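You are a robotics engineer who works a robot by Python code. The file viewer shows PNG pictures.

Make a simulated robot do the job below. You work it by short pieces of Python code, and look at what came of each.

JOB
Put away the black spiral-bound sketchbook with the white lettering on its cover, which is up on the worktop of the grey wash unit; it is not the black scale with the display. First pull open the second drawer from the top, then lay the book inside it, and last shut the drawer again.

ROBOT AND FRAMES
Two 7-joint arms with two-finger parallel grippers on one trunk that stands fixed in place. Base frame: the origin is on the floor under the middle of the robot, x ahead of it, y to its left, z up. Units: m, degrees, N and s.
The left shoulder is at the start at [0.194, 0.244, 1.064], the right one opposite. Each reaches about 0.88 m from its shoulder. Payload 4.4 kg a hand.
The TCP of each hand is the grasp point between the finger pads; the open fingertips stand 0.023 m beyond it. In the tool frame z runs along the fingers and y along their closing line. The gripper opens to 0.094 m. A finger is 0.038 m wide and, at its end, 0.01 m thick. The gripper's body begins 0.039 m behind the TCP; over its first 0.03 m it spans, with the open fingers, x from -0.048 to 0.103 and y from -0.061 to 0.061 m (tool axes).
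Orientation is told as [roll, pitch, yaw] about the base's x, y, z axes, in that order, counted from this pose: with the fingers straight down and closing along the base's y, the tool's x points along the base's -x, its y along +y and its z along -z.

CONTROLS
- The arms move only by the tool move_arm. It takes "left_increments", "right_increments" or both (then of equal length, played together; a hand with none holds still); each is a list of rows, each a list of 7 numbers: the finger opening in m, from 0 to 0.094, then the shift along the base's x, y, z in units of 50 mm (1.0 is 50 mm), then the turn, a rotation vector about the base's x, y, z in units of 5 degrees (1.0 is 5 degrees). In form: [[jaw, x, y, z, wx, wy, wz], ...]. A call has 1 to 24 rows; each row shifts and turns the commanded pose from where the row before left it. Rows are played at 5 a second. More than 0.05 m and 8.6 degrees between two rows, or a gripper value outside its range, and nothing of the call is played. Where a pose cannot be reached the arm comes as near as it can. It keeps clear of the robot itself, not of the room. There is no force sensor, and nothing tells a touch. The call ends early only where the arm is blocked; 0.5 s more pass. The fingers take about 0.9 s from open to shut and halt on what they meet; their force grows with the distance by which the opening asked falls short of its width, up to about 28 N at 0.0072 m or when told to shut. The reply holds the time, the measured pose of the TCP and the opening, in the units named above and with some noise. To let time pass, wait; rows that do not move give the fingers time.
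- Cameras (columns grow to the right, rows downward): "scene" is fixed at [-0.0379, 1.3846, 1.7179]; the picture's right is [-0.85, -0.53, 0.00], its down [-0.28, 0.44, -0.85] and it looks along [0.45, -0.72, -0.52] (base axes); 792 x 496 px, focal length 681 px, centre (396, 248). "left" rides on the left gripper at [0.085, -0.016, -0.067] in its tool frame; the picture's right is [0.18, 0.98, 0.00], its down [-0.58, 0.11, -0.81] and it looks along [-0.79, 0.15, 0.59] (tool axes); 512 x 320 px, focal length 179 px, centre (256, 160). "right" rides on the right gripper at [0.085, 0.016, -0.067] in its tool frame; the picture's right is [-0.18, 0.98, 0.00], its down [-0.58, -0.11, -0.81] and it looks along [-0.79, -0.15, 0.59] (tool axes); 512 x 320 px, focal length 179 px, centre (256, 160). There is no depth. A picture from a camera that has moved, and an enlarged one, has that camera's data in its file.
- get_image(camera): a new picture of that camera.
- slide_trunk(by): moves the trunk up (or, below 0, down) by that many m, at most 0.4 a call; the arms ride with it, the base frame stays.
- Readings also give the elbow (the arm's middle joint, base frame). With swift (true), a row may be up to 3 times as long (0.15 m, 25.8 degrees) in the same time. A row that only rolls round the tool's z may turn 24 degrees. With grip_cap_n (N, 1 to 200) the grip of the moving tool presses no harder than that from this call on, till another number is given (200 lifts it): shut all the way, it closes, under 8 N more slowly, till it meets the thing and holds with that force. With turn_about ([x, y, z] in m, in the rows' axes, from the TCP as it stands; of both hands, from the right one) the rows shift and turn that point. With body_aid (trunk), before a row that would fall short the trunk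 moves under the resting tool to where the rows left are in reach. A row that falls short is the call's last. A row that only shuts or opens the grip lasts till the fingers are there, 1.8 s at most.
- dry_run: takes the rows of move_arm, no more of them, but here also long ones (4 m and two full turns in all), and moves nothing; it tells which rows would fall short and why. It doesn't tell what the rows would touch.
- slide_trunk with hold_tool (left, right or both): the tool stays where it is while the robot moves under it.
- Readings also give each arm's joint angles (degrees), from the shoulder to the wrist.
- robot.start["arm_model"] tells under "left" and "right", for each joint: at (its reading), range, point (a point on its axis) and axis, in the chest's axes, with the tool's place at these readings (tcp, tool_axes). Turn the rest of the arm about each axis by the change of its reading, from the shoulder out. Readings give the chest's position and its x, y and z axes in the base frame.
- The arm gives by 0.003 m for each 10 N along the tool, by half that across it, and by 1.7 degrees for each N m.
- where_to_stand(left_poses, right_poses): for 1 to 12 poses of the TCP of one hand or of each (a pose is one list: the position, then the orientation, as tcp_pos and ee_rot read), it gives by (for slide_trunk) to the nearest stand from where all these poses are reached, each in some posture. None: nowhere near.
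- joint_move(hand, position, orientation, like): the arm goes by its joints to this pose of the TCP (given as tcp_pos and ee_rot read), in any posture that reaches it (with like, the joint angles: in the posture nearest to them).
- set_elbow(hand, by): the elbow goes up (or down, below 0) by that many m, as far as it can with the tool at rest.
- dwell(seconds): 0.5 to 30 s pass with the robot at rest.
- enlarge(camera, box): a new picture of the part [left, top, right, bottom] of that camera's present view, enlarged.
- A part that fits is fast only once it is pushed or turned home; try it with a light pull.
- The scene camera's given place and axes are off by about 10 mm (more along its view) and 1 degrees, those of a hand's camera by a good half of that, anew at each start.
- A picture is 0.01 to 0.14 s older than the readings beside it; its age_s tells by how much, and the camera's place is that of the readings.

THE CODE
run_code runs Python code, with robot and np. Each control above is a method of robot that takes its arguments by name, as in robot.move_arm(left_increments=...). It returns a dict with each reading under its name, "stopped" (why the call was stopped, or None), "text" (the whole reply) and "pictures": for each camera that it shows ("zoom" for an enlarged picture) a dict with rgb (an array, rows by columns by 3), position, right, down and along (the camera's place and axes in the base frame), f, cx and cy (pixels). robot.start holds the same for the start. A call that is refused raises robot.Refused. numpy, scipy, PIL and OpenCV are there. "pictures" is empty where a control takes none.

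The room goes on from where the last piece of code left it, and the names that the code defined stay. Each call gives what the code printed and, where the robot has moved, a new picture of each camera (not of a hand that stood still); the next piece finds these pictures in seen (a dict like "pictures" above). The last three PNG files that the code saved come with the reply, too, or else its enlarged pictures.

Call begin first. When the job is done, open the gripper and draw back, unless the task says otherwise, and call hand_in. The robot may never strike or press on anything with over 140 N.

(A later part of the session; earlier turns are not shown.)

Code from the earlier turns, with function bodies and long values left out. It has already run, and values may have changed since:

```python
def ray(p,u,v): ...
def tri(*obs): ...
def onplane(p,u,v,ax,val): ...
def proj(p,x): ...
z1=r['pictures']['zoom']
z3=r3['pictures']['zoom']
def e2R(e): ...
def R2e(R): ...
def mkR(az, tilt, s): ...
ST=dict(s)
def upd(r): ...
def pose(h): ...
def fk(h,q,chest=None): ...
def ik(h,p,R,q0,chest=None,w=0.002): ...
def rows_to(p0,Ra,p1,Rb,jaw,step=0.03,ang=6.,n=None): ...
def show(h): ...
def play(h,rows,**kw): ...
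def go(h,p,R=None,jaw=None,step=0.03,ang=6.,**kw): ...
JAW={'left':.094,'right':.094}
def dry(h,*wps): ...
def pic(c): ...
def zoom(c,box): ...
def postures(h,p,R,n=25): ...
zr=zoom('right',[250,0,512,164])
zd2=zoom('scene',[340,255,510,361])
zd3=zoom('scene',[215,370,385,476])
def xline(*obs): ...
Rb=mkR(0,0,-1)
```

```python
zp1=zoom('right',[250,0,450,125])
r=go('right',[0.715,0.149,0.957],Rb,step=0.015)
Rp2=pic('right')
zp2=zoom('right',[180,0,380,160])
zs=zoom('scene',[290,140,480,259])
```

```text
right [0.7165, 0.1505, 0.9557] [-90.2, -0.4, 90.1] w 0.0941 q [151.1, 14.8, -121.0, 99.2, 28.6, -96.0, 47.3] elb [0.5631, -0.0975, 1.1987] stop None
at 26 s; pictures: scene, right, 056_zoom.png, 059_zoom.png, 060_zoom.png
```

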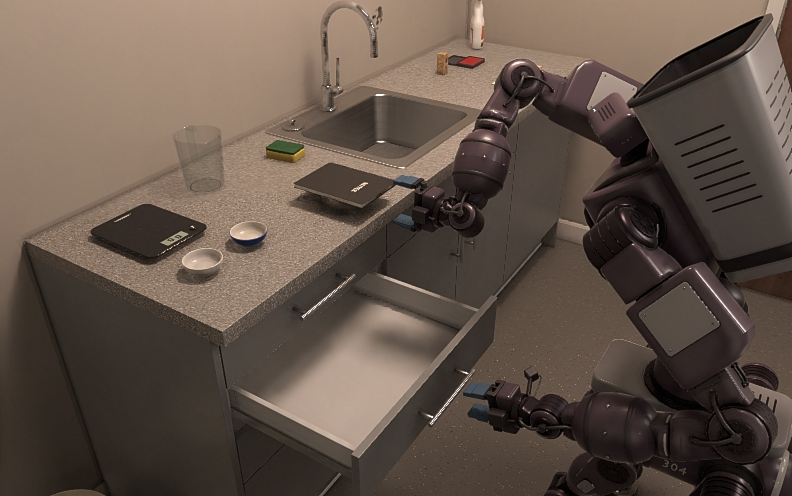

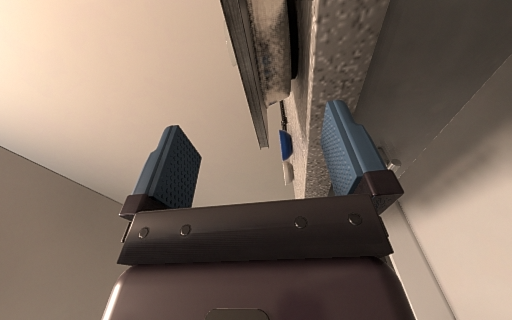

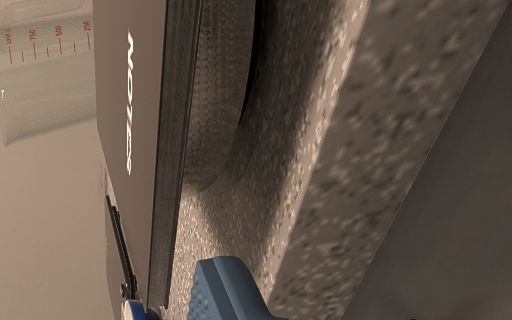

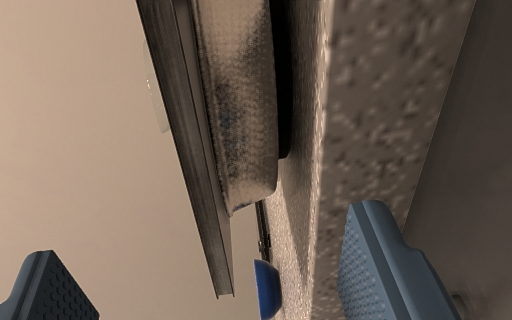

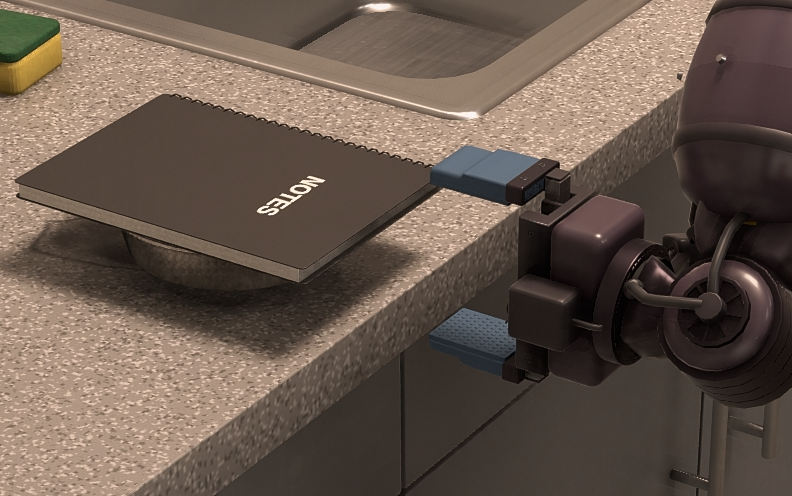

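```python
print('C top',tri((zp1,148,306),(zp2,216,298),(zs,301,269)), tri((zp1,148,306),(zp2,216,298)))
print('C bot',tri((zp1,167,307),(zp2,234,296),(zs,303,283)), tri((zp1,167,307),(zp2,234,296)))
def yline(*obs):
    A=[];b=[]
    for p,u,v in obs:
        o,d=ray(p,u,v);n=np.array([d[2],-d[0]]);n/=np.linalg.norm(n);A.append(n);b.append(n@o[[0,2]])
    x=np.linalg.lstsq(np.array(A),np.array(b),rcond=None)[0];return x,np.array(A)@x-b
print('book top edge',yline((zp1,167,0),(zp1,148,306),(zp2,137,0),(zp2,216,298),(zs,301,269),(zs,432,170)))
print('book bot edge',yline((zp1,203,0),(zp1,167,307),(zp2,174,0),(zp2,234,296)))
print('worktop edge',yline((zp1,370,0),(zp1,272,300),(zp2,334,0),(zp2,314,300),(zs,135,494),(zs,490,228)))
for u,v in [(124,232),(130,243),(150,265),(190,283),(240,289),(280,282)]:print('dish',onplane(zs,u,v,2,0.95),onplane(zs,u,v,2,0.92))
for u,v in [(230,215),(222,170),(207,80),(193,0)]:print('rim',onplane(zp2,u,v,2,0.951))
print('tangent',ray(zp2,231,215),ray(zp1,185,195))
p,R=pose('right')
print('tips',proj(zs,p+R@[0,-0.047,0.023]),proj(zs,p+R@[0,0.047,0.023]))
print('tips hand',proj(zp2,p+R@[0.019,-0.047,0.023]),proj(zp2,p+R@[0.019,0.047,0.023]),proj(zp2,p+R@[-0.019,-0.047,0.023]),proj(zp2,p+R@[-0.019,0.047,0.023]))
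```

```text
C top (array([0.7841, 0.2242, 0.9654]), [0.0015, 0.0015, 0.0001]) (array([0.7821, 0.2221, 0.9655]), [0.0015, 0.0015])
C bot (array([0.7832, 0.2244, 0.956 ]), [0.001, 0.0016, 0.0007]) (array([0.7867, 0.2282, 0.9554]), [0.0011, 0.0011])
book top edge (array([0.7866, 0.9655]), array([-0.0001, -0.0002, -0.0003,  0.0004, -0.0017,  0.0019]))
book bot edge (array([0.7887, 0.9551]), array([-0.0004,  0.0005, -0.0002,  0.0002]))
worktop edge (array([0.7749, 0.9117]), array([ 0.0021,  0.001 , -0.0006, -0.001 , -0.0011, -0.0005]))
dish [0.9159 0.2177 0.95  ] [0.9532 0.1721 0.92  ]
dish [0.9043 0.227  0.95  ] [0.9411 0.1818 0.92  ]
dish [0.8777 0.2429 0.95  ] [0.9135 0.1982 0.92  ]
dish [0.8451 0.2483 0.95  ] [0.8796 0.2039 0.92  ]
dish [0.8167 0.239  0.95  ] [0.8501 0.1942 0.92  ]
dish [0.8022 0.22   0.95  ] [0.835  0.1745 0.92  ]
rim [0.8109 0.1899 0.951 ]
rim [0.8096 0.1621 0.951 ]
rim [0.813  0.1242 0.951 ]
rim [0.8121 0.0988 0.951 ]
tangent (array([0.649 , 0.0658, 0.939 ]), array([0.7922, 0.6076, 0.0561])) (array([0.6133, 0.0638, 1.0023]), array([ 0.8306,  0.5061, -0.2326]))
tips [438.0804 178.9235] [437.1222 323.74  ]
tips hand [ 52.7291 232.8276] [358.1985 184.7383] [102.0668 305.4225] [342.6508 275.9763]
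at 26 s; pictures: none, as the robot has not moved
```

```python
r=go('right',[0.725,0.04,0.96],Rb,step=0.02)
Rp3=pic('right')
zp3=zoom('right',[180,0,380,200])
zp3b=zoom('right',[215,0,335,75])
zp3c=zoom('right',[225,115,345,190])
```

```text
right [0.7246, 0.038, 0.9612] [-90.1, 0.1, 90.1] w 0.0941 q [150.1, 30.6, -124.2, 114.7, 18.7, -98.3, 48.3] elb [0.5803, -0.2, 1.2112] stop None
at 28 s; pictures: scene, right, 064_zoom.png, 065_zoom.png, 066_zoom.png
```

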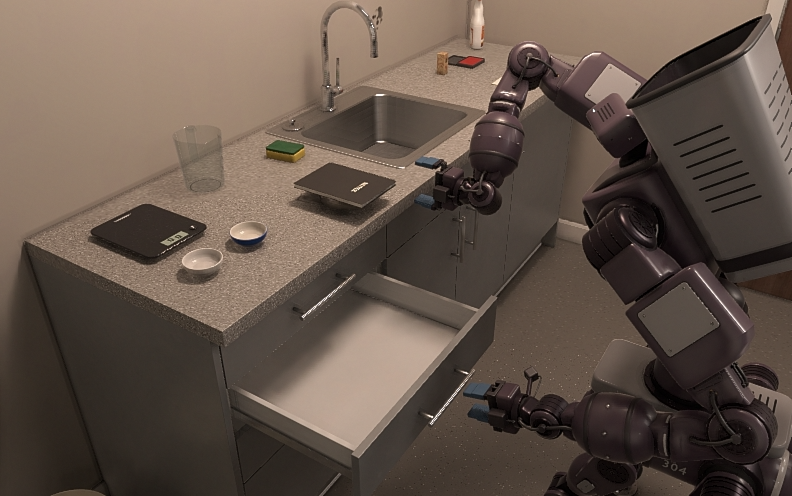

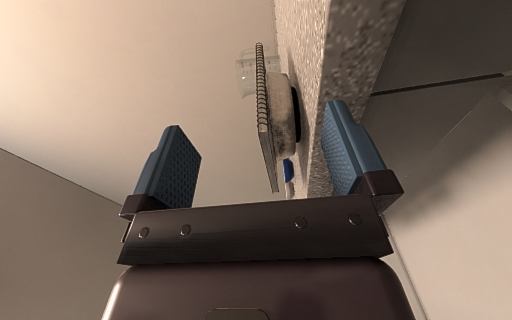

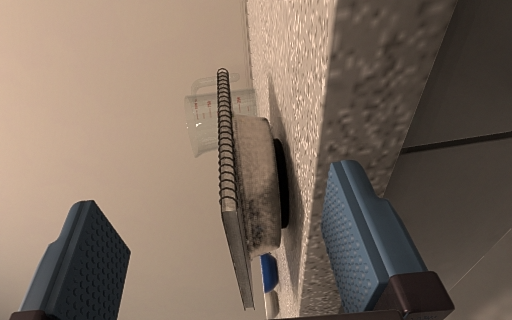

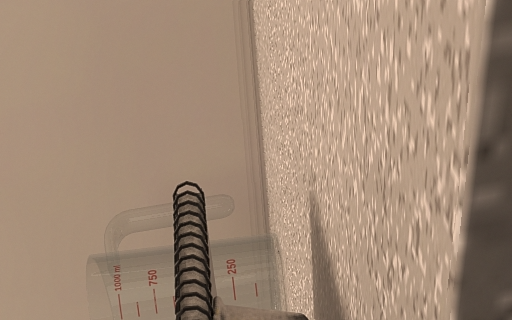

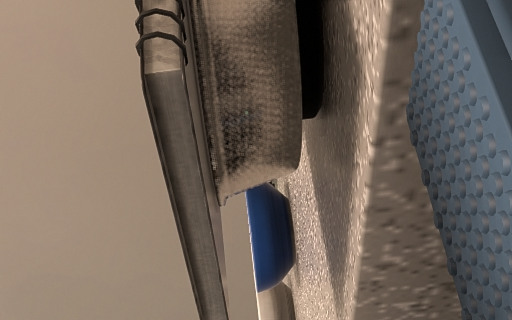

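```python
obs=[(zp2,231,216,1),(zp3c,223,206,1),(zp3b,216,299,-1)]
A=[];b=[]
for p,u,v,sg in obs:
    o,d=ray(p,u,v);n=np.array([-d[1],d[0]]);n/=np.linalg.norm(n)
    A.append([n[0],n[1],sg]);b.append(n@o[:2])
print('rim circle',np.linalg.solve(A,b))
o,d=ray(zs,122,230);n=np.array([-d[1],d[0]]);n/=np.linalg.norm(n)
A.append([n[0],n[1],1]);b.append(n@o[:2])
x=np.linalg.lstsq(np.array(A),np.array(b),rcond=None)[0];print(x,np.array(A)@x-b)
print('C',tri((zp1,148,306),(zp2,216,298),(zp3,245,310),(zs,301,269)))
print('B',tri((zp3c,143,76),(z1,665,218),(z3,140,149)))
print('edge',yline((zp1,167,0),(zp1,148,306),(zp2,137,0),(zp2,216,298),(zp3c,143,78),(zp3c,199,319)))
print('edge',yline((zp1,203,0),(zp1,167,307),(zp2,174,0),(zp2,234,296),(zp3c,184,72),(zp3c,227,319)))
```

```text
rim circle [0.8882 0.1567 0.0741]
[0.8797 0.1504 0.0722] [-0.0017  0.0015  0.0002  0.0004]
C (array([0.7845, 0.2241, 0.9654]), [0.0012, 0.0019, 0.0008, 0.0002])
B (array([0.7816, 0.0769, 0.9646]), [0.0008, 0.0015, 0.0013])
edge (array([0.7855, 0.9656]), array([ 0.    , -0.    , -0.0006,  0.0001, -0.0003,  0.0007]))
edge (array([0.7873, 0.9555]), array([-0.0005,  0.0004, -0.0008, -0.0003,  0.0003,  0.0009]))
at 28 s; pictures: none, as the robot has not moved
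```

```python
r=go('right',[0.735,0.151,0.961],Rb,jaw=0.036,step=0.02)
r=go('right',[0.772,0.151,0.961],Rb,step=0.008)
zq=zoom('right',[190,60,330,200])
zs=zoom('scene',[320,150,450,231])
```

```text
right [0.736, 0.1517, 0.96] [-89.7, -0.2, 89.7] w 0.0359 q [147.8, 17.4, -117.1, 96.6, 24.8, -95.1, 41.7] elb [0.5759, -0.1152, 1.1809] stop None
right [0.7701, 0.1505, 0.9605] [-90.1, 0.3, 90.3] w 0.0359 q [146.8, 17.9, -118.6, 91.3, 23.1, -89.5, 40.4] elb [0.5804, -0.1231, 1.1768] stop None
at 31 s; pictures: scene, right, 070_zoom.png, 071_zoom.png
```

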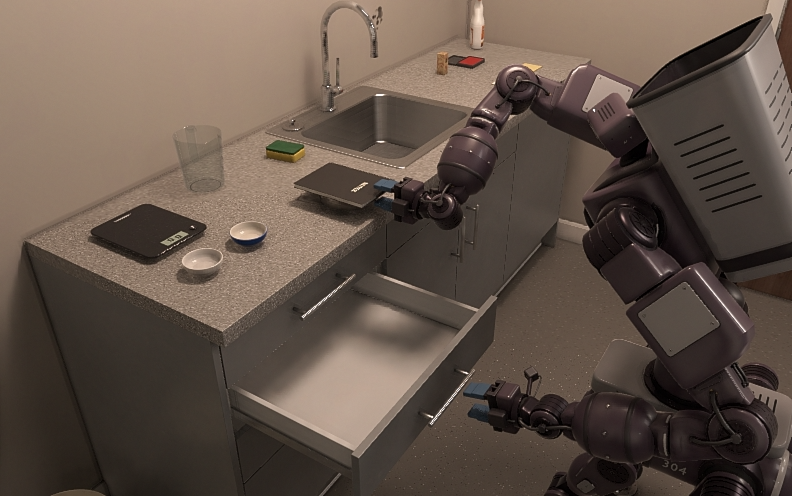

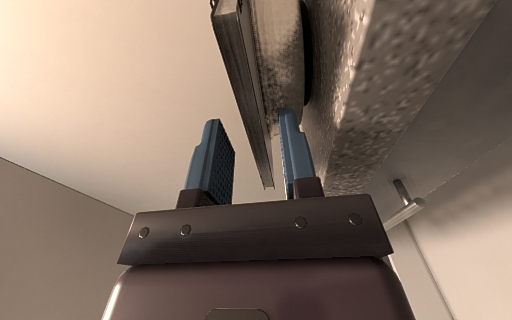

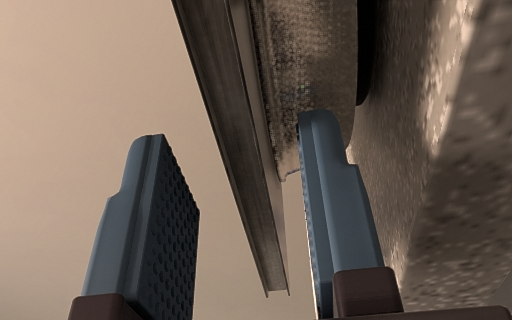

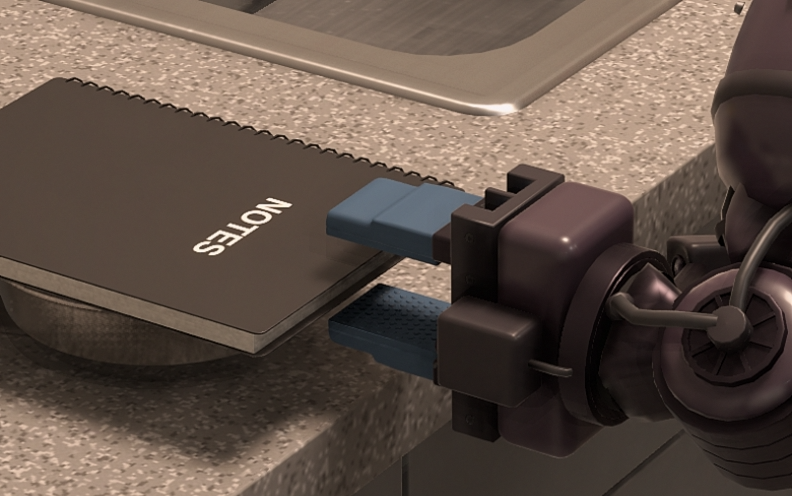

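```python
p,R=pose('right');w=0.018
for nm,c in [('upper near',[0.019,-w,0.023]),('upper far',[-0.019,-w,0.023]),('lower near',[0.019,w,0.023]),('lower far',[-0.019,w,0.023])]:
    print(nm,proj(zq,p+R@c),proj(zs,p+R@c))
print('tri upper far',R.T@(tri((zq,199,210),(zs,328,233))[0]-p))
print('tri lower near',R.T@(tri((zq,299,113),(zs,379,284))[0]-p))
print('C',tri((zq,267,297),(zs,261,335)),tri((zq,289,295),(zs,262,356)))
print('C hand',tri((zp1,148,306),(zp2,216,298),(zp3,245,310),(zq,267,297)))
o,d=ray(zq,280,181);n=np.array([-d[1],d[0]]);n/=np.linalg.norm(n)
A2=A[:3]+[[n[0],n[1],1]];b2=b[:3]+[n@o[:2]]
x=np.linalg.lstsq(np.array(A2),np.array(b2),rcond=None)[0];print(x,np.array(A2)@x-b2)
print(onplane(zq,163,134,1,p[1]-0.019),onplane(zq,299,113,1,p[1]-0.019))
print(onplane(zq,215,130,0,0.7855),onplane(zq,247,120,0,0.7855))
```

```text
upper near [171.6306 114.8375] [368.7027 207.2484]
upper far [208.4432 204.0737] [316.428 243.936]
lower near [306.6846  93.5602] [369.879  286.8991]
lower far [314.66   191.1452] [318.2228 324.482 ]
tri upper far [-0.0164 -0.0214  0.0193]
tri lower near [0.0178 0.0152 0.0177]
C (array([0.783 , 0.2237, 0.9655]), [0.0007, 0.0007]) (array([0.783 , 0.2234, 0.9562]), [0.0006, 0.0006])
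C hand (array([0.784 , 0.2237, 0.9656]), [0.0013, 0.0018, 0.0011, 0.0008])
[0.8882 0.1567 0.0741] [ 0.      0.      0.     -0.0001]
[0.7856 0.1315 0.98  ] [0.7861 0.1315 0.9451]
[0.7855 0.1325 0.9665] [0.7855 0.1309 0.958 ]
at 31 s; pictures: none, as the robot has not moved
```

```python
r=play('right',[[0.036,0.095,0,0,0,0,0]]*4)
zq=zoom('right',[190,60,330,200])
zs=zoom('scene',[290,150,420,231])
```

```text
right [0.7899, 0.1507, 0.9609] [-90.1, 0.3, 90.2] w 0.0359 q [145.8, 17.9, -118.6, 87.8, 22.3, -86.7, 39.2] elb [0.5794, -0.1179, 1.1699] stop None
at 32 s; pictures: scene, right, 074_zoom.png, 075_zoom.png
```

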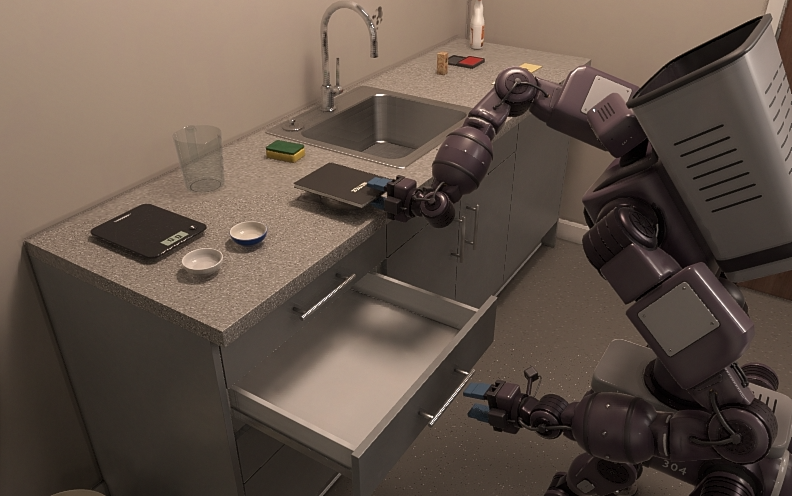

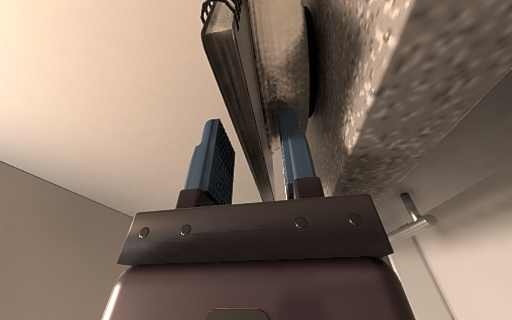

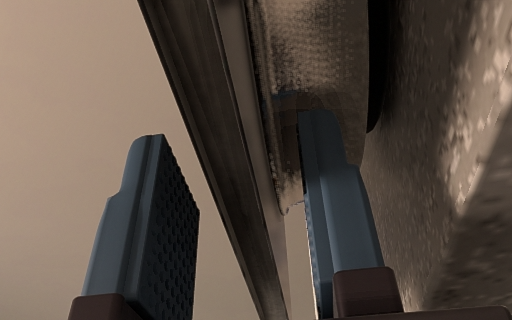

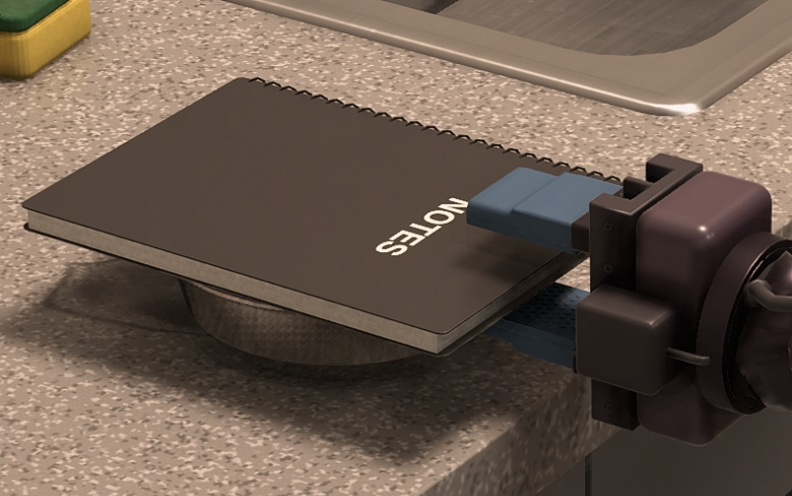

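```python
zs0=zs
r=play('right',[[0.036,-0.03,0,0,0,0,0],[0.026,0,0,0,0,0,0],[0.018,0,0,0,0,0,0],[0.012,0,0,0,0,0,0],[0.006,0,0,0,0,0,0],[0,0,0,0,0,0,0],[0,0,0,0,0,0,0]]);JAW['right']=0.0
zs1=zoom('scene',[290,150,420,231])
r=play('right',[[0,0,0,0.06,0,0,0]]*4)
zq=zoom('right',[150,0,370,200])
zs2=zoom('scene',[290,150,420,231])
```

```text
right [0.7898, 0.1519, 0.9612] [-89.6, 0.1, 90.2] w 0.0128 q [145.8, 18.0, -118.3, 88.1, 22.5, -86.7, 39.3] elb [0.583, -0.1235, 1.1717] stop None
right [0.7896, 0.1515, 0.9733] [-89.7, 0.1, 90.3] w 0.0128 q [147.8, 18.5, -118.6, 88.8, 23.7, -86.2, 39.1] elb [0.5776, -0.1252, 1.1801] stop None
at 36 s; pictures: scene, right, 078_zoom.png, 080_zoom.png, 081_zoom.png
```

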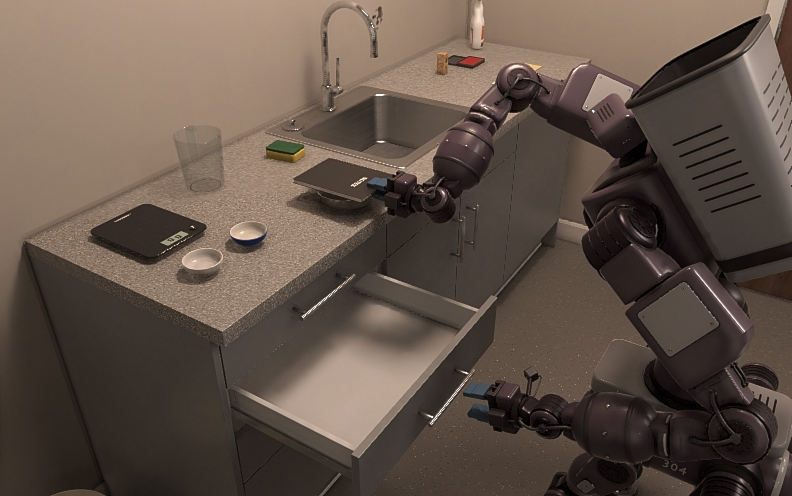

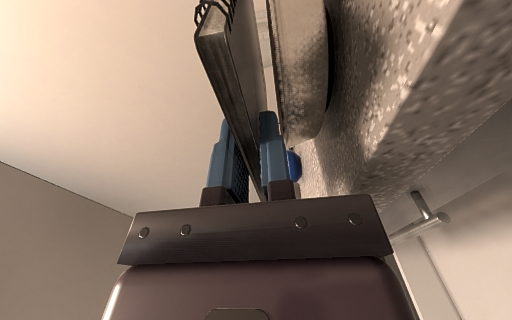

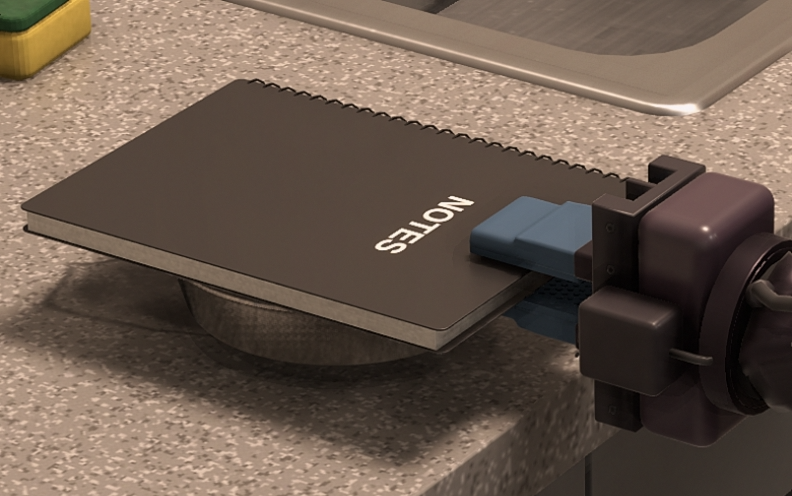

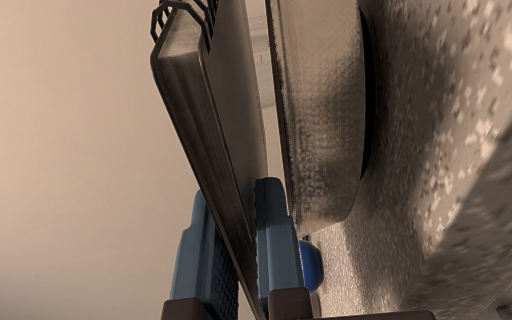

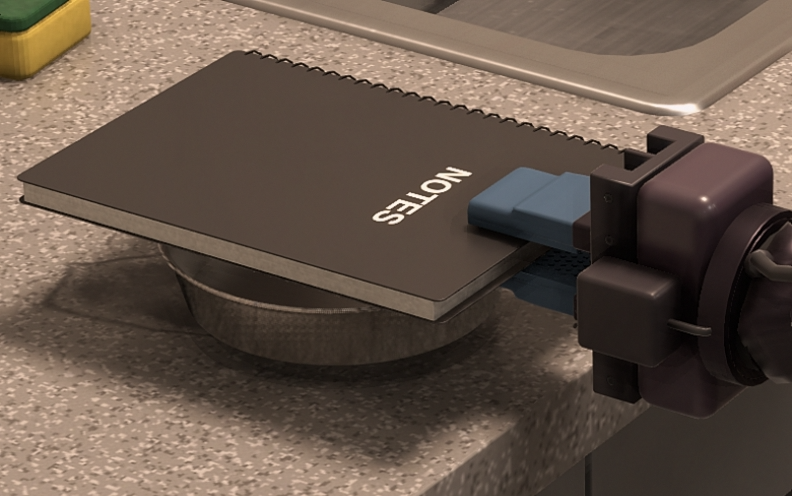

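```python
import cv2
a=zoom('right',[150,0,370,200])
upd(robot.dwell(seconds=6))
b_=zoom('right',[150,0,370,200])
zs3=zoom('scene',[290,150,420,231])
def shift(A,B,box):
    l,t,r_,bt=box
    g=lambda p:cv2.cvtColor(np.asarray(p['rgb']).astype(np.uint8),cv2.COLOR_RGB2GRAY).astype(np.float32)
    T=g(A)[t:bt,l:r_];m=cv2.matchTemplate(g(B),T,cv2.TM_CCOEFF_NORMED);_,v,_,loc=cv2.minMaxLoc(m);return loc[0]-l,loc[1]-t,round(v,2)
print(shift(a,b_,[140,5,220,100]),shift(zs2,zs3,[5,150,80,220]),shift(zs2,zs3,[365,160,465,230]))
show('right')
dry('right',([0.79,0.151,1.01],Rb),([0.66,0.17,1.02],mkR(20,0,-1)),([0.60,0.30,1.0],mkR(90,0,-1)),([0.62,0.34,0.85],mkR(90,22,-1)),([0.62,0.35,0.68],mkR(90,22,-1)),([0.62,0.36,0.65],mkR(90,45,-1)),([0.62,0.32,0.66],mkR(90,45,-1)))
```

```text
(0, 0, 1.0) (1, -3, 0.94) (2, 0, 0.99)
right [0.7896, 0.152, 0.9713] [-90.3, 0.0, 90.3] w 0.0128 q [147.7, 18.5, -118.8, 88.9, 23.3, -86.7, 39.5] elb [0.5803, -0.1241, 1.1824] stop None
14 every row is in reach
at 42 s; pictures: scene, 083_zoom.png, 085_zoom.png, 086_zoom.png
```

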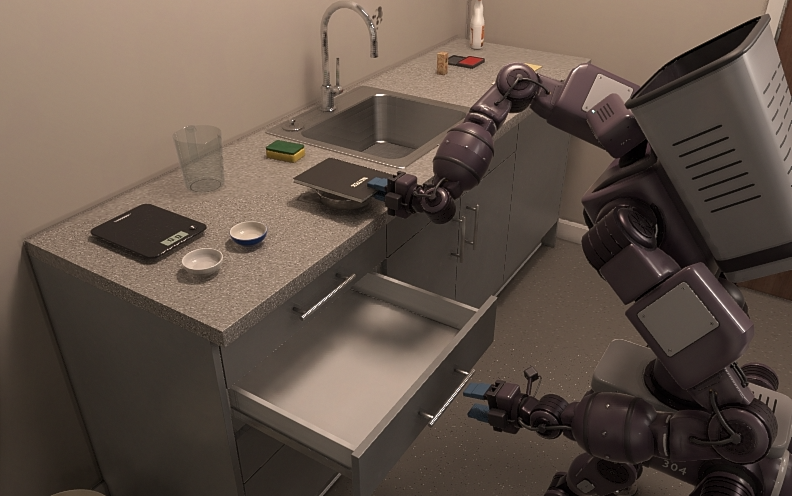

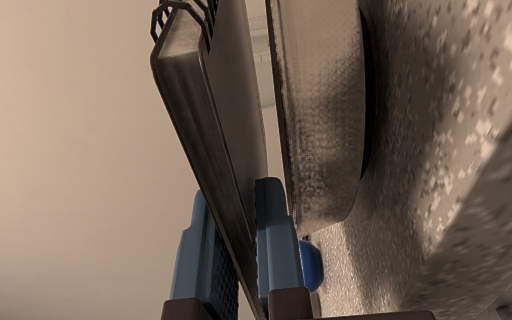

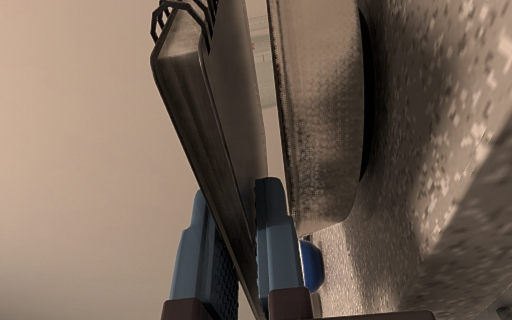

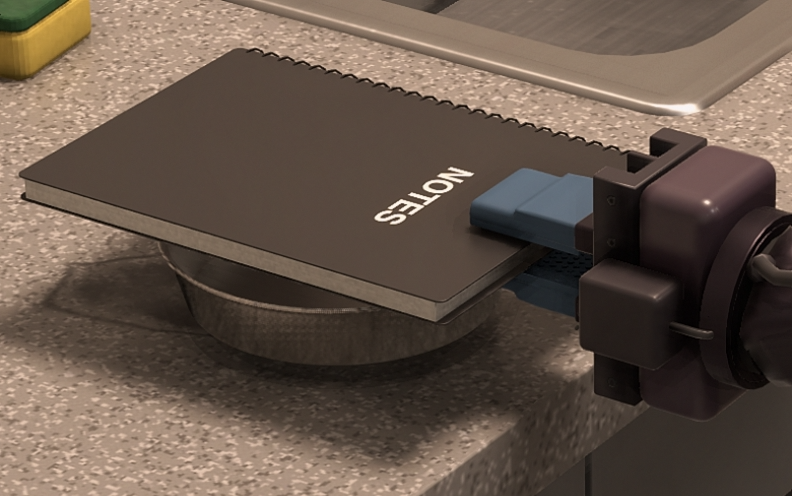

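```python
r=go('right',[0.785,0.151,1.015],Rb,step=0.012)
r=go('right',[0.68,0.18,1.02],mkR(25,0,-1),step=0.012,ang=3)
r=go('right',[0.62,0.30,0.98],mkR(90,0,-1),step=0.012,ang=3.5)
c=zoom('right',[150,0,370,200]);print(shift(a,c,[140,5,220,100]))
```

```text
right [0.7845, 0.1508, 1.0161] [-89.8, 0.1, 89.8] w 0.0128 q [151.5, 20.8, -116.6, 91.0, 26.3, -86.0, 36.6] elb [0.5698, -0.1318, 1.2091] stop None
right [0.6814, 0.1789, 1.0214] [-89.8, 0.2, 114.8] w 0.0128 q [151.9, 26.0, -112.7, 110.6, 10.3, -81.3, 38.7] elb [0.5719, -0.1665, 1.2272] stop None
right [0.6219, 0.3008, 0.9786] [-90.2, 0.1, -179.8] w 0.0128 q [127.4, 26.4, -92.1, 92.3, -77.3, -16.2, 78.6] elb [0.6078, -0.1948, 1.0746] stop None
(1, 2, 0.69)
at 50 s; pictures: scene, right, 092_zoom.png
```

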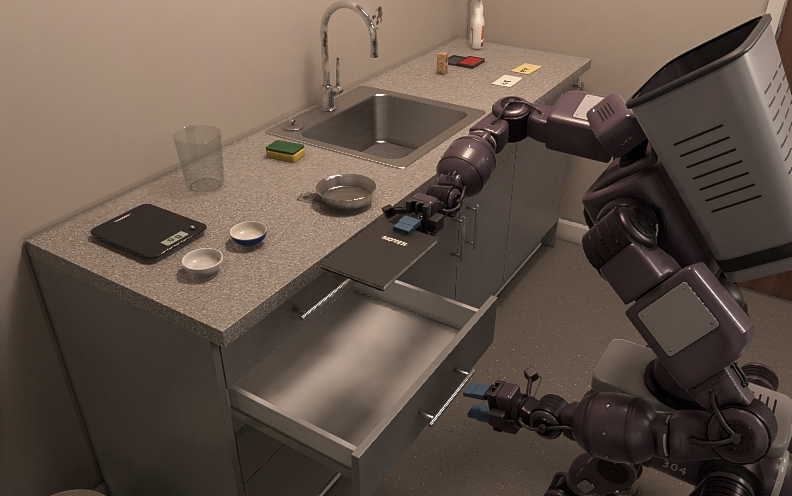

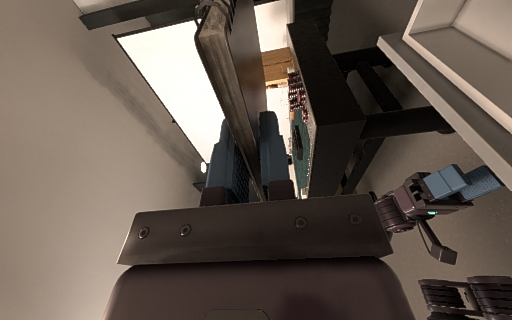

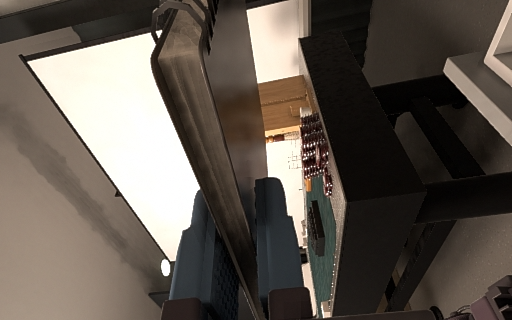

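```python
Rp=mkR(90,20,-1)
Rr0=pic('right')
zr0=zoom('right',[352,0,512,160])
r=go('right',[0.63,0.345,0.78],Rp,step=0.015,ang=2)
Rr1=pic('right')
zr1=zoom('right',[250,0,512,200])
zs=zoom('scene',[250,240,500,420])
```

```text
right [0.6264, 0.3445, 0.7787] [-71.0, 0.1, 179.5] w 0.0128 q [114.0, 12.1, -93.5, 71.6, -164.3, -1.7, 153.4] elb [0.5811, -0.1301, 0.9518] stop None
at 55 s; pictures: scene, right, 095_zoom.png, 098_zoom.png, 099_zoom.png
```

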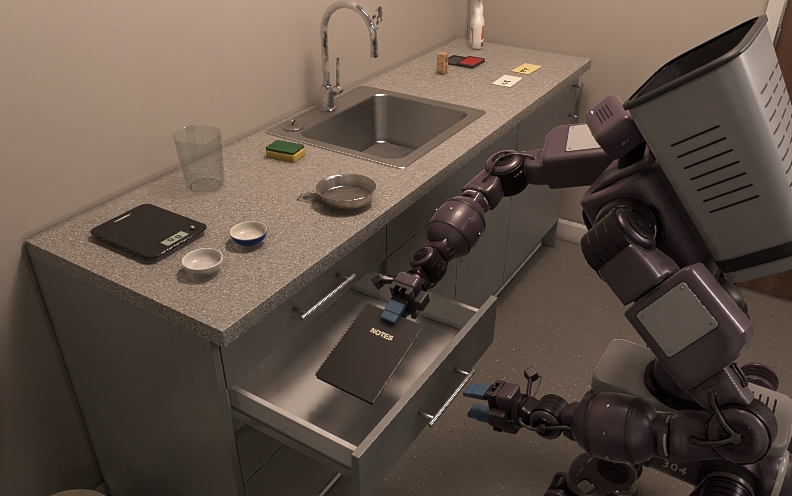

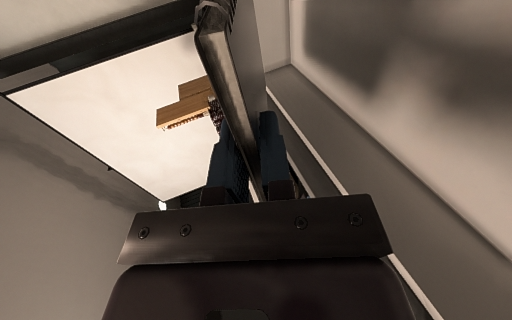

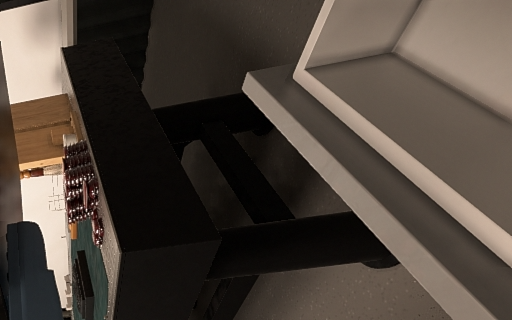

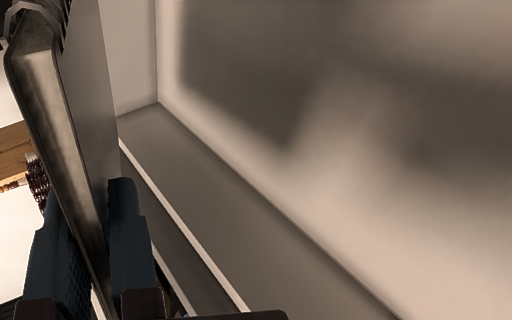

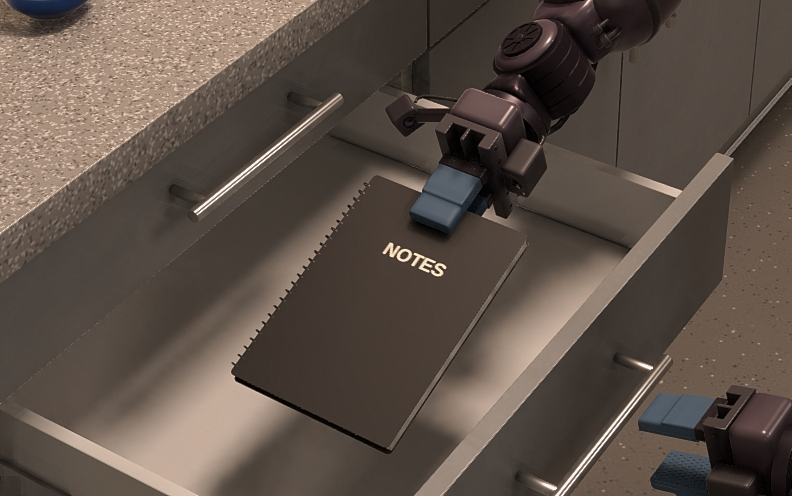

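```python
print('floor corner',tri((zr0,392,52),(zr1,158,102)))
print('front floor line',yline((zr0,392,52),(zr0,512,122),(zr1,158,102),(zr1,402,319)))
print('wall top corner',tri((zr0,304,69),(zr1,118,116)))
p,R=pose('right')
print('far corners pred',[proj(zs,p+R@[sx*0.074,-0.006,0.207]) for sx in(1,-1)],[proj(zs,p+R@[sx*0.074,-0.006,-0.003]) for sx in(1,-1)])
q=np.array(ST['right_joint angles'])
for az in (90,80,70):
    print('az',az)
    wps=[([0.63,0.35,0.76],mkR(az,20,-1)),([0.63,0.35,0.68],mkR(az,20,-1)),([0.63,0.36,0.66],mkR(az,30,-1)),([0.63,0.37,0.655],mkR(az,45,-1)),([0.63,0.33,0.66],mkR(az,45,-1))]
    dry('right',*wps)
    qq=q
    for pp,RR in wps:
        qq,e=ik('right',np.array(pp),RR,qq,w=0.01);print(qq.round(0),round(e,3),fk('right',qq)[2][3])
```

```text
floor corner (array([0.5153, 0.6467, 0.6151]), [0.0021, 0.0021])
front floor line (array([0.5182, 0.6187]), array([ 0.0005, -0.0005, -0.    ,  0.    ]))
wall top corner (array([0.4926, 0.6923, 0.6609]), [0.003, 0.003])
far corners pred [array([225.2624, 371.0023]), array([381.4056, 444.223 ])] [array([368.5117, 173.4723]), array([520.0512, 232.6162])]
az 90
5 right hand would fall short: row 3, 4, 5 (row 3: the arm would meet the robot's body; short by 0.017 m and 7.0 degrees; another posture of the arm reaches the last pose; with body_aid the robot looks for a place from which the rows are in reach)
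[ 114.   10.  -95.   67. -163.   -4.  153.] 0.003 [ 0.5756 -0.118   0.9488]
[ 106.    4.  -96.   54. -163.  -11.  146.] 0.011 [ 0.5443 -0.0994  0.8931]
[ 114.   -1. -110.   49. -160.  -10.  158.] 0.018 [ 0.5403 -0.0578  0.9292]
[ 129.  -15. -144.   43. -134.  -18.  171.] 0.113 [0.5015 0.0224 0.9933]
[ 130.   -6. -135.   56. -135.  -11.  162.] 0.024 [ 0.5391 -0.0165  1.016 ]
az 80
5 right hand would fall short: row 4 (row 4: the arm would meet the robot's body; short by 0.005 m and 7.0 degrees; another posture of the arm reaches the last pose; with body_aid the robot looks for a place from which the rows are in reach)
[ 107.   10.  -87.   72. -163.   10.  147.] 0.016 [ 0.5655 -0.1312  0.9116]
[  99.    5.  -85.   60. -163.    3.  138.] 0.012 [ 0.5302 -0.1164  0.8576]
[ 109.    1. -101.   55. -152.    4.  145.] 0.025 [ 0.5398 -0.0765  0.9059]
[ 108.   -3.  -92.   48. -105.   24.   91.] 0.125 [ 0.5239 -0.0523  0.9026]
[ 107.    5.  -92.   61. -114.   25.  100.] 0.024 [ 0.5496 -0.0991  0.9035]
az 70
5 every row is in reach
[  94.    7.  -70.   75. -163.   24.  129.] 0.088 [ 0.5251 -0.1351  0.8402]
[  86.    2.  -67.   63. -163.   15.  118.] 0.022 [ 0.4815 -0.1207  0.7971]
[  92.   -0.  -73.   58. -152.   21.  116.] 0.014 [ 0.4956 -0.0976  0.8242]
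[  98.   -5.  -75.   51. -135.   34.  105.] 0.023 [ 0.4995 -0.0613  0.8557]
[  95.    3.  -75.   63. -139.   38.  109.] 0.01 [ 0.5173 -0.1097  0.8436]
at 55 s; pictures: scene
```

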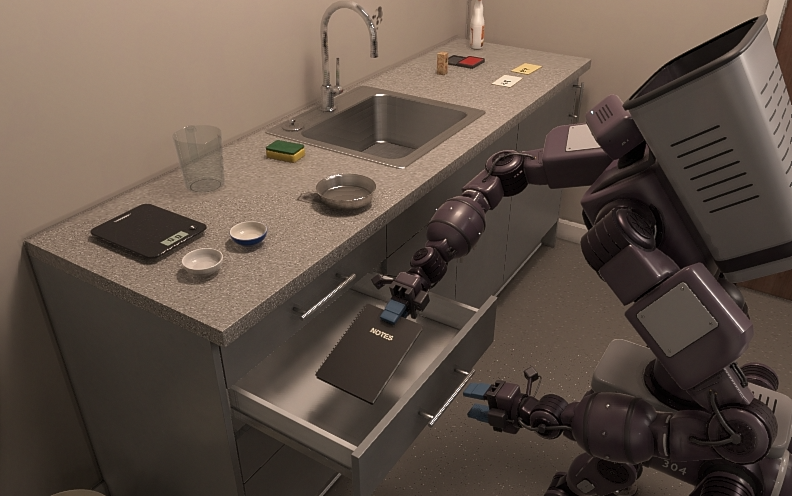

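```python
FZ=0.614
def tcp_for_tip(tip,az,tilt,w):
    # TCP such that the outer edge of the lower fingertip is at tip
    R=mkR(az,tilt,-1);return np.array(tip)-R@np.array([0,w/2+0.010,0.023]),R
def dryf(h,*wps):
    p0,Ra=pose(h);rows=[]
    for p,R in wps:
        rows+=rows_to(p0,Ra,p,R,JAW[h],0.04,8);p0,Ra=np.array(p),R
    r=robot.dry_run(**{h+'_increments':rows});print(len(rows),r['text']);return r
for az in (90,84):
  for y in (0.33,0.31):
    print('az',az,'y',y)
    R=mkR(az,20,-1);p=np.array([0.635,y,FZ+0.207*np.sin(np.radians(20))+0.006])
    tip=p+R@np.array([0,0.057,0.023]);tip[2]=FZ+0.003
    wps=[(p+[0,0,0.07],R),(p,R),tcp_for_tip(tip,az,30,0.094),tcp_for_tip(tip,az,42,0.094),tcp_for_tip(tip+[0,-0.04,0],az,42,0.094)]
    dryf('right',*wps)
    qq=q
    for pp,RR in wps:
        qq,e=ik('right',np.array(pp),RR,qq,w=0.01);print(pp,qq.round(0),round(e,3),fk('right',qq)[2][3])
```

```text
az 90 y 0.33
8 right hand would fall short: row 5, 6, 7 (row 5: the arm would meet the robot's body; short by 0.004 m and 2.0 degrees; another posture of the arm reaches the last pose; with body_aid the robot looks for a place from which the rows are in reach)
[0.635  0.33   0.7608] [ 113.   13.  -95.   71. -163.   -4.  152.] 0.001 [ 0.5823 -0.1382  0.9498]
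[0.635  0.33   0.6908] [ 106.    8.  -95.   60. -163.  -10.  146.] 0.008 [ 0.5575 -0.1236  0.9   ]
[0.635  0.3407 0.6779] [ 115.    4. -109.   57. -158.   -8.  156.] 0.016 [ 0.5598 -0.0825  0.9454]
[0.635  0.3532 0.6747] [ 128.   -6. -130.   52. -149.  -12.  171.] 0.036 [ 0.537  -0.0167  1.0039]
[0.635  0.3132 0.6747] [ 127.    2. -124.   62. -151.   -7.  166.] 0.013 [ 0.5649 -0.0587  1.0117]
az 90 y 0.31
8 right hand would fall short: row 6, 7 (row 6: the arm would meet the robot's body; short by 0.006 m and 6.0 degrees; another posture of the arm reaches the last pose; with body_aid the robot looks for a place from which the rows are in reach)
[0.635  0.31   0.7608] [ 112.   16.  -95.   75. -163.   -3.  151.] 0.002 [ 0.5873 -0.1594  0.9487]
[0.635  0.31   0.6908] [ 105.   12.  -95.   65. -163.   -8.  145.] 0.008 [ 0.5639 -0.1459  0.8986]
[0.635  0.3207 0.6779] [ 115.    7. -107.   62. -158.   -6.  154.] 0.014 [ 0.5695 -0.1048  0.9455]
[0.635  0.3332 0.6747] [ 128.   -2. -126.   57. -152.   -9.  170.] 0.026 [ 0.5527 -0.0387  1.0079]
[0.635  0.2932 0.6747] [ 126.    6. -122.   67. -154.   -5.  166.] 0.01 [ 0.5761 -0.0808  1.0126]
az 84 y 0.33
8 right hand would fall short: row 6, 7 (row 6: the arm would meet the robot's body; short by 0.006 m and 6.0 degrees; another posture of the arm reaches the last pose; with body_aid the robot looks for a place from which the rows are in reach)
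[0.635  0.33   0.7608] [ 110.   14.  -90.   74. -163.    4.  149.] 0.008 [ 0.5774 -0.1468  0.9293]
[0.635  0.33   0.6908] [ 102.    9.  -90.   64. -163.   -1.  142.] 0.009 [ 0.5505 -0.1344  0.8797]
[0.6361 0.3406 0.6779] [ 113.    5. -104.   60. -155.    0.  150.] 0.02 [ 0.5598 -0.0929  0.9328]
[0.6374 0.353  0.6747] [ 128.   -5. -128.   54. -144.   -5.  169.] 0.042 [ 0.5393 -0.0195  1.0053]
[0.6374 0.313  0.6747] [ 126.    3. -122.   64. -148.    0.  165.] 0.015 [ 0.5676 -0.0649  1.0078]
az 84 y 0.31
8 right hand would fall short: row 6 (row 6: the arm would meet the robot's body; short by 0.003 m and 3.0 degrees; another posture of the arm reaches the last pose; with body_aid the robot looks for a place from which the rows are in reach)
[0.635  0.31   0.7608] [ 109.   17.  -90.   77. -163.    5.  148.] 0.01 [ 0.5815 -0.1681  0.927 ]
[0.635  0.31   0.6908] [ 101.   12.  -89.   68. -163.   -0.  141.] 0.009 [ 0.5554 -0.1565  0.877 ]
[0.6361 0.3206 0.6779] [ 112.    9. -102.   65. -155.    2.  148.] 0.018 [ 0.568  -0.1163  0.9297]
[0.6374 0.333  0.6747] [ 127.   -1. -124.   60. -143.   -2.  163.] 0.039 [ 0.5548 -0.0423  1.0074]
[0.6374 0.293  0.6747] [ 125.    7. -119.   69. -147.    2.  160.] 0.013 [ 0.5783 -0.0881  1.0065]
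at 55 s; pictures: scene
```

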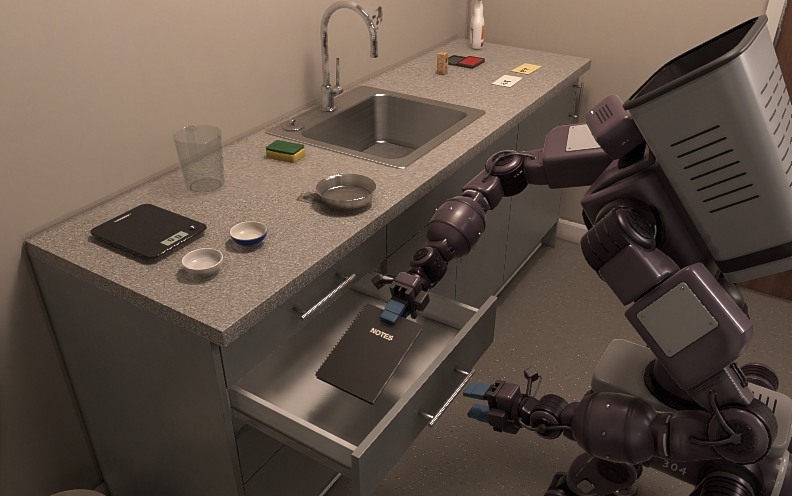

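```python
r=go('right',[0.635,0.305,0.80],Rp,step=0.012,ang=2)
r=upd(robot.slide_trunk(by=-0.06,hold_tool='both'));print(r['text'])
def plan(az,y,x=0.635,t2=42):
    R=mkR(az,20,-1);p=np.array([x,y,FZ+0.207*np.sin(np.radians(20))+0.006])
    tip=p+R@np.array([0,0.057,0.023]);tip[2]=FZ+0.003
    back=-0.04*np.array([np.cos(np.radians(az)),np.sin(np.radians(az)),0])
    return [(p+[0,0,0.07],R),(p,R),tcp_for_tip(tip,az,30,0.094),tcp_for_tip(tip,az,t2,0.094),tcp_for_tip(tip+back,az,t2,0.094)]
q=np.array(ST['right_joint angles'])
for az in (90,80):
  for y in (0.32,0.30):
    print('az',az,'y',y)
    wps=plan(az,y);dryf('right',*wps)
    qq=q
    for pp,RR in wps:
        qq,e=ik('right',np.array(pp),RR,qq,w=0.01);print(pp,qq.round(0),round(e,3),fk('right',qq)[2][3])
```

```text
right [0.6372, 0.3059, 0.8009] [-69.0, -0.1, -179.8] w 0.0128 q [118.3, 18.9, -96.3, 79.3, -160.4, -1.6, 153.7] elb [0.603, -0.1641, 0.988] stop None
time_s: 57.9
left_tcp_pos: [0.3895, 0.3767, 0.6677]
left_ee_rot: [-75.2, -0.1, 89.8]
left_width: 0.0448
left_joint angles: [-19.5, 17.7, 14.1, 138.5, 19.4, 2.5, 96.3]
left_elbow: [-0.0854, 0.3614, 0.8389]
right_tcp_pos: [0.6377, 0.3058, 0.8013]
right_ee_rot: [-69.1, 0.0, -179.8]
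right_width: 0.0128
right_joint angles: [134.5, 24.8, -96.1, 90.9, -156.9, 6.7, 155.0]
right_elbow: [0.6431, -0.1728, 0.9647]
trunk travel left (down, up): [-0.012, 0.376]
chest position: [0.2244, -0.0001, 1.0045]
chest axes: [[0.6642, -0.0001, -0.7476], [0.0, 1.0, -0.0001], [0.7476, 0.0001, 0.6642]]
az 90 y 0.32
9 every row is in reach
[0.635  0.32   0.7608] [ 128.   21.  -94.   86. -160.    6.  153.] 0.005 [ 0.6353 -0.1623  0.9235]
[0.635  0.32   0.6908] [ 120.   18.  -94.   79. -163.    2.  148.] 0.007 [ 0.6173 -0.1577  0.8654]
[0.635  0.3307 0.6779] [ 131.   14. -106.   76. -155.    4.  153.] 0.015 [ 0.6225 -0.1145  0.9242]
[0.635  0.3432 0.6747] [ 146.    4. -125.   71. -144.   -1.  166.] 0.03 [ 0.5971 -0.0406  1.006 ]
[0.635  0.3032 0.6747] [ 144.   11. -121.   80. -147.    2.  163.] 0.01 [ 0.619  -0.0832  1.0054]
az 90 y 0.3
9 every row is in reach
[0.635  0.3    0.7608] [ 128.   24.  -94.   89. -161.    6.  152.] 0.005 [ 0.6385 -0.1827  0.9223]
[0.635  0.3    0.6908] [ 119.   21.  -93.   83. -163.    3.  147.] 0.007 [ 0.6207 -0.1785  0.8637]
[0.635  0.3107 0.6779] [ 130.   17. -105.   80. -155.    5.  151.] 0.014 [ 0.6286 -0.136   0.9217]
[0.635  0.3232 0.6747] [ 145.    8. -123.   76. -144.    1.  162.] 0.028 [ 0.6092 -0.0625  1.0055]
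[0.635  0.2832 0.6747] [ 143.   15. -120.   84. -147.    4.  160.] 0.009 [ 0.6277 -0.1052  1.0035]
az 80 y 0.32
9 every row is in reach
[0.635  0.32   0.7608] [ 121.   21.  -87.   90. -163.   20.  151.] 0.021 [ 0.6256 -0.1703  0.8818]
[0.635  0.32   0.6908] [ 111.   18.  -83.   83. -163.   17.  139.] 0.017 [ 0.5961 -0.1701  0.8141]
[0.6369 0.3305 0.6779] [ 120.   15.  -92.   79. -150.   19.  139.] 0.015 [ 0.6122 -0.138   0.8652]
[0.639  0.3428 0.6747] [ 131.   10. -102.   74. -125.   22.  130.] 0.04 [ 0.6143 -0.0919  0.9264]
[0.6321 0.3034 0.6747] [ 129.   17. -100.   83. -133.   25.  134.] 0.013 [ 0.6273 -0.1346  0.9178]
az 80 y 0.3
9 every row is in reach
[0.635  0.3    0.7608] [ 120.   24.  -86.   93. -163.   21.  150.] 0.023 [ 0.6278 -0.1908  0.8786]
[0.635  0.3    0.6908] [ 110.   21.  -83.   86. -163.   17.  138.] 0.016 [ 0.5979 -0.1907  0.811 ]
[0.6369 0.3105 0.6779] [ 119.   18.  -91.   83. -151.   21.  138.] 0.014 [ 0.6157 -0.1596  0.8602]
[0.639  0.3228 0.6747] [ 130.   14. -101.   79. -129.   23.  131.] 0.032 [ 0.6217 -0.1141  0.9214]
[0.6321 0.2834 0.6747] [ 127.   20.  -99.   87. -135.   26.  134.] 0.01 [ 0.6318 -0.1559  0.9139]
at 58 s; pictures: scene, right
```

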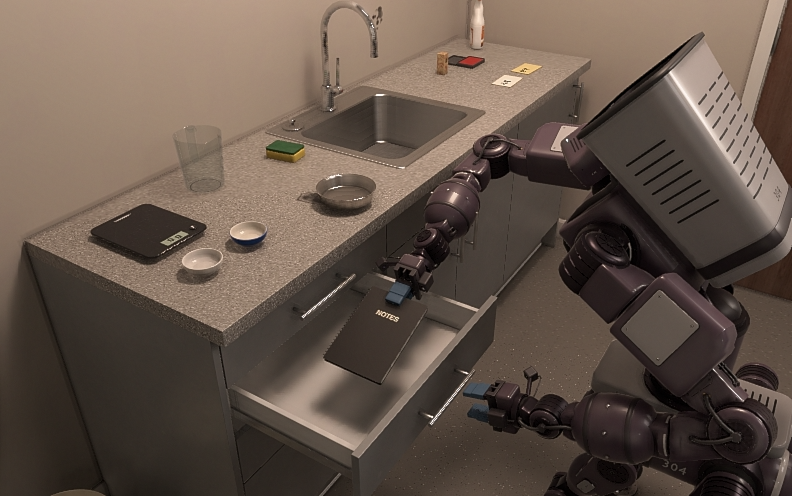

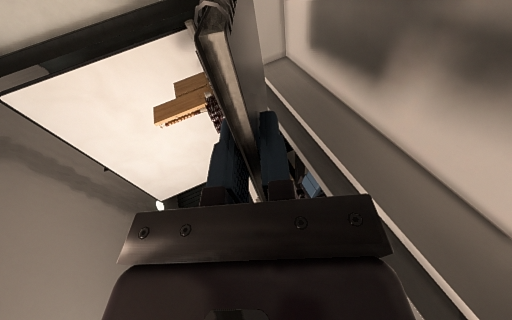

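```python
r=go('right',[0.635,0.32,0.712],Rp,step=0.012,ang=2)
zr2=zoom('right',[220,0,420,160])
zs=zoom('scene',[280,290,460,450])
zs4=zoom('scene',[380,230,520,350])
```

```text
right [0.6346, 0.3205, 0.7119] [-69.8, -0.1, -179.8] w 0.0128 q [121.7, 19.4, -92.8, 81.5, -147.4, 4.2, 133.1] elb [0.6248, -0.1628, 0.8789] stop None
at 60 s; pictures: scene, right, 118_zoom.png, 119_zoom.png, 120_zoom.png
```

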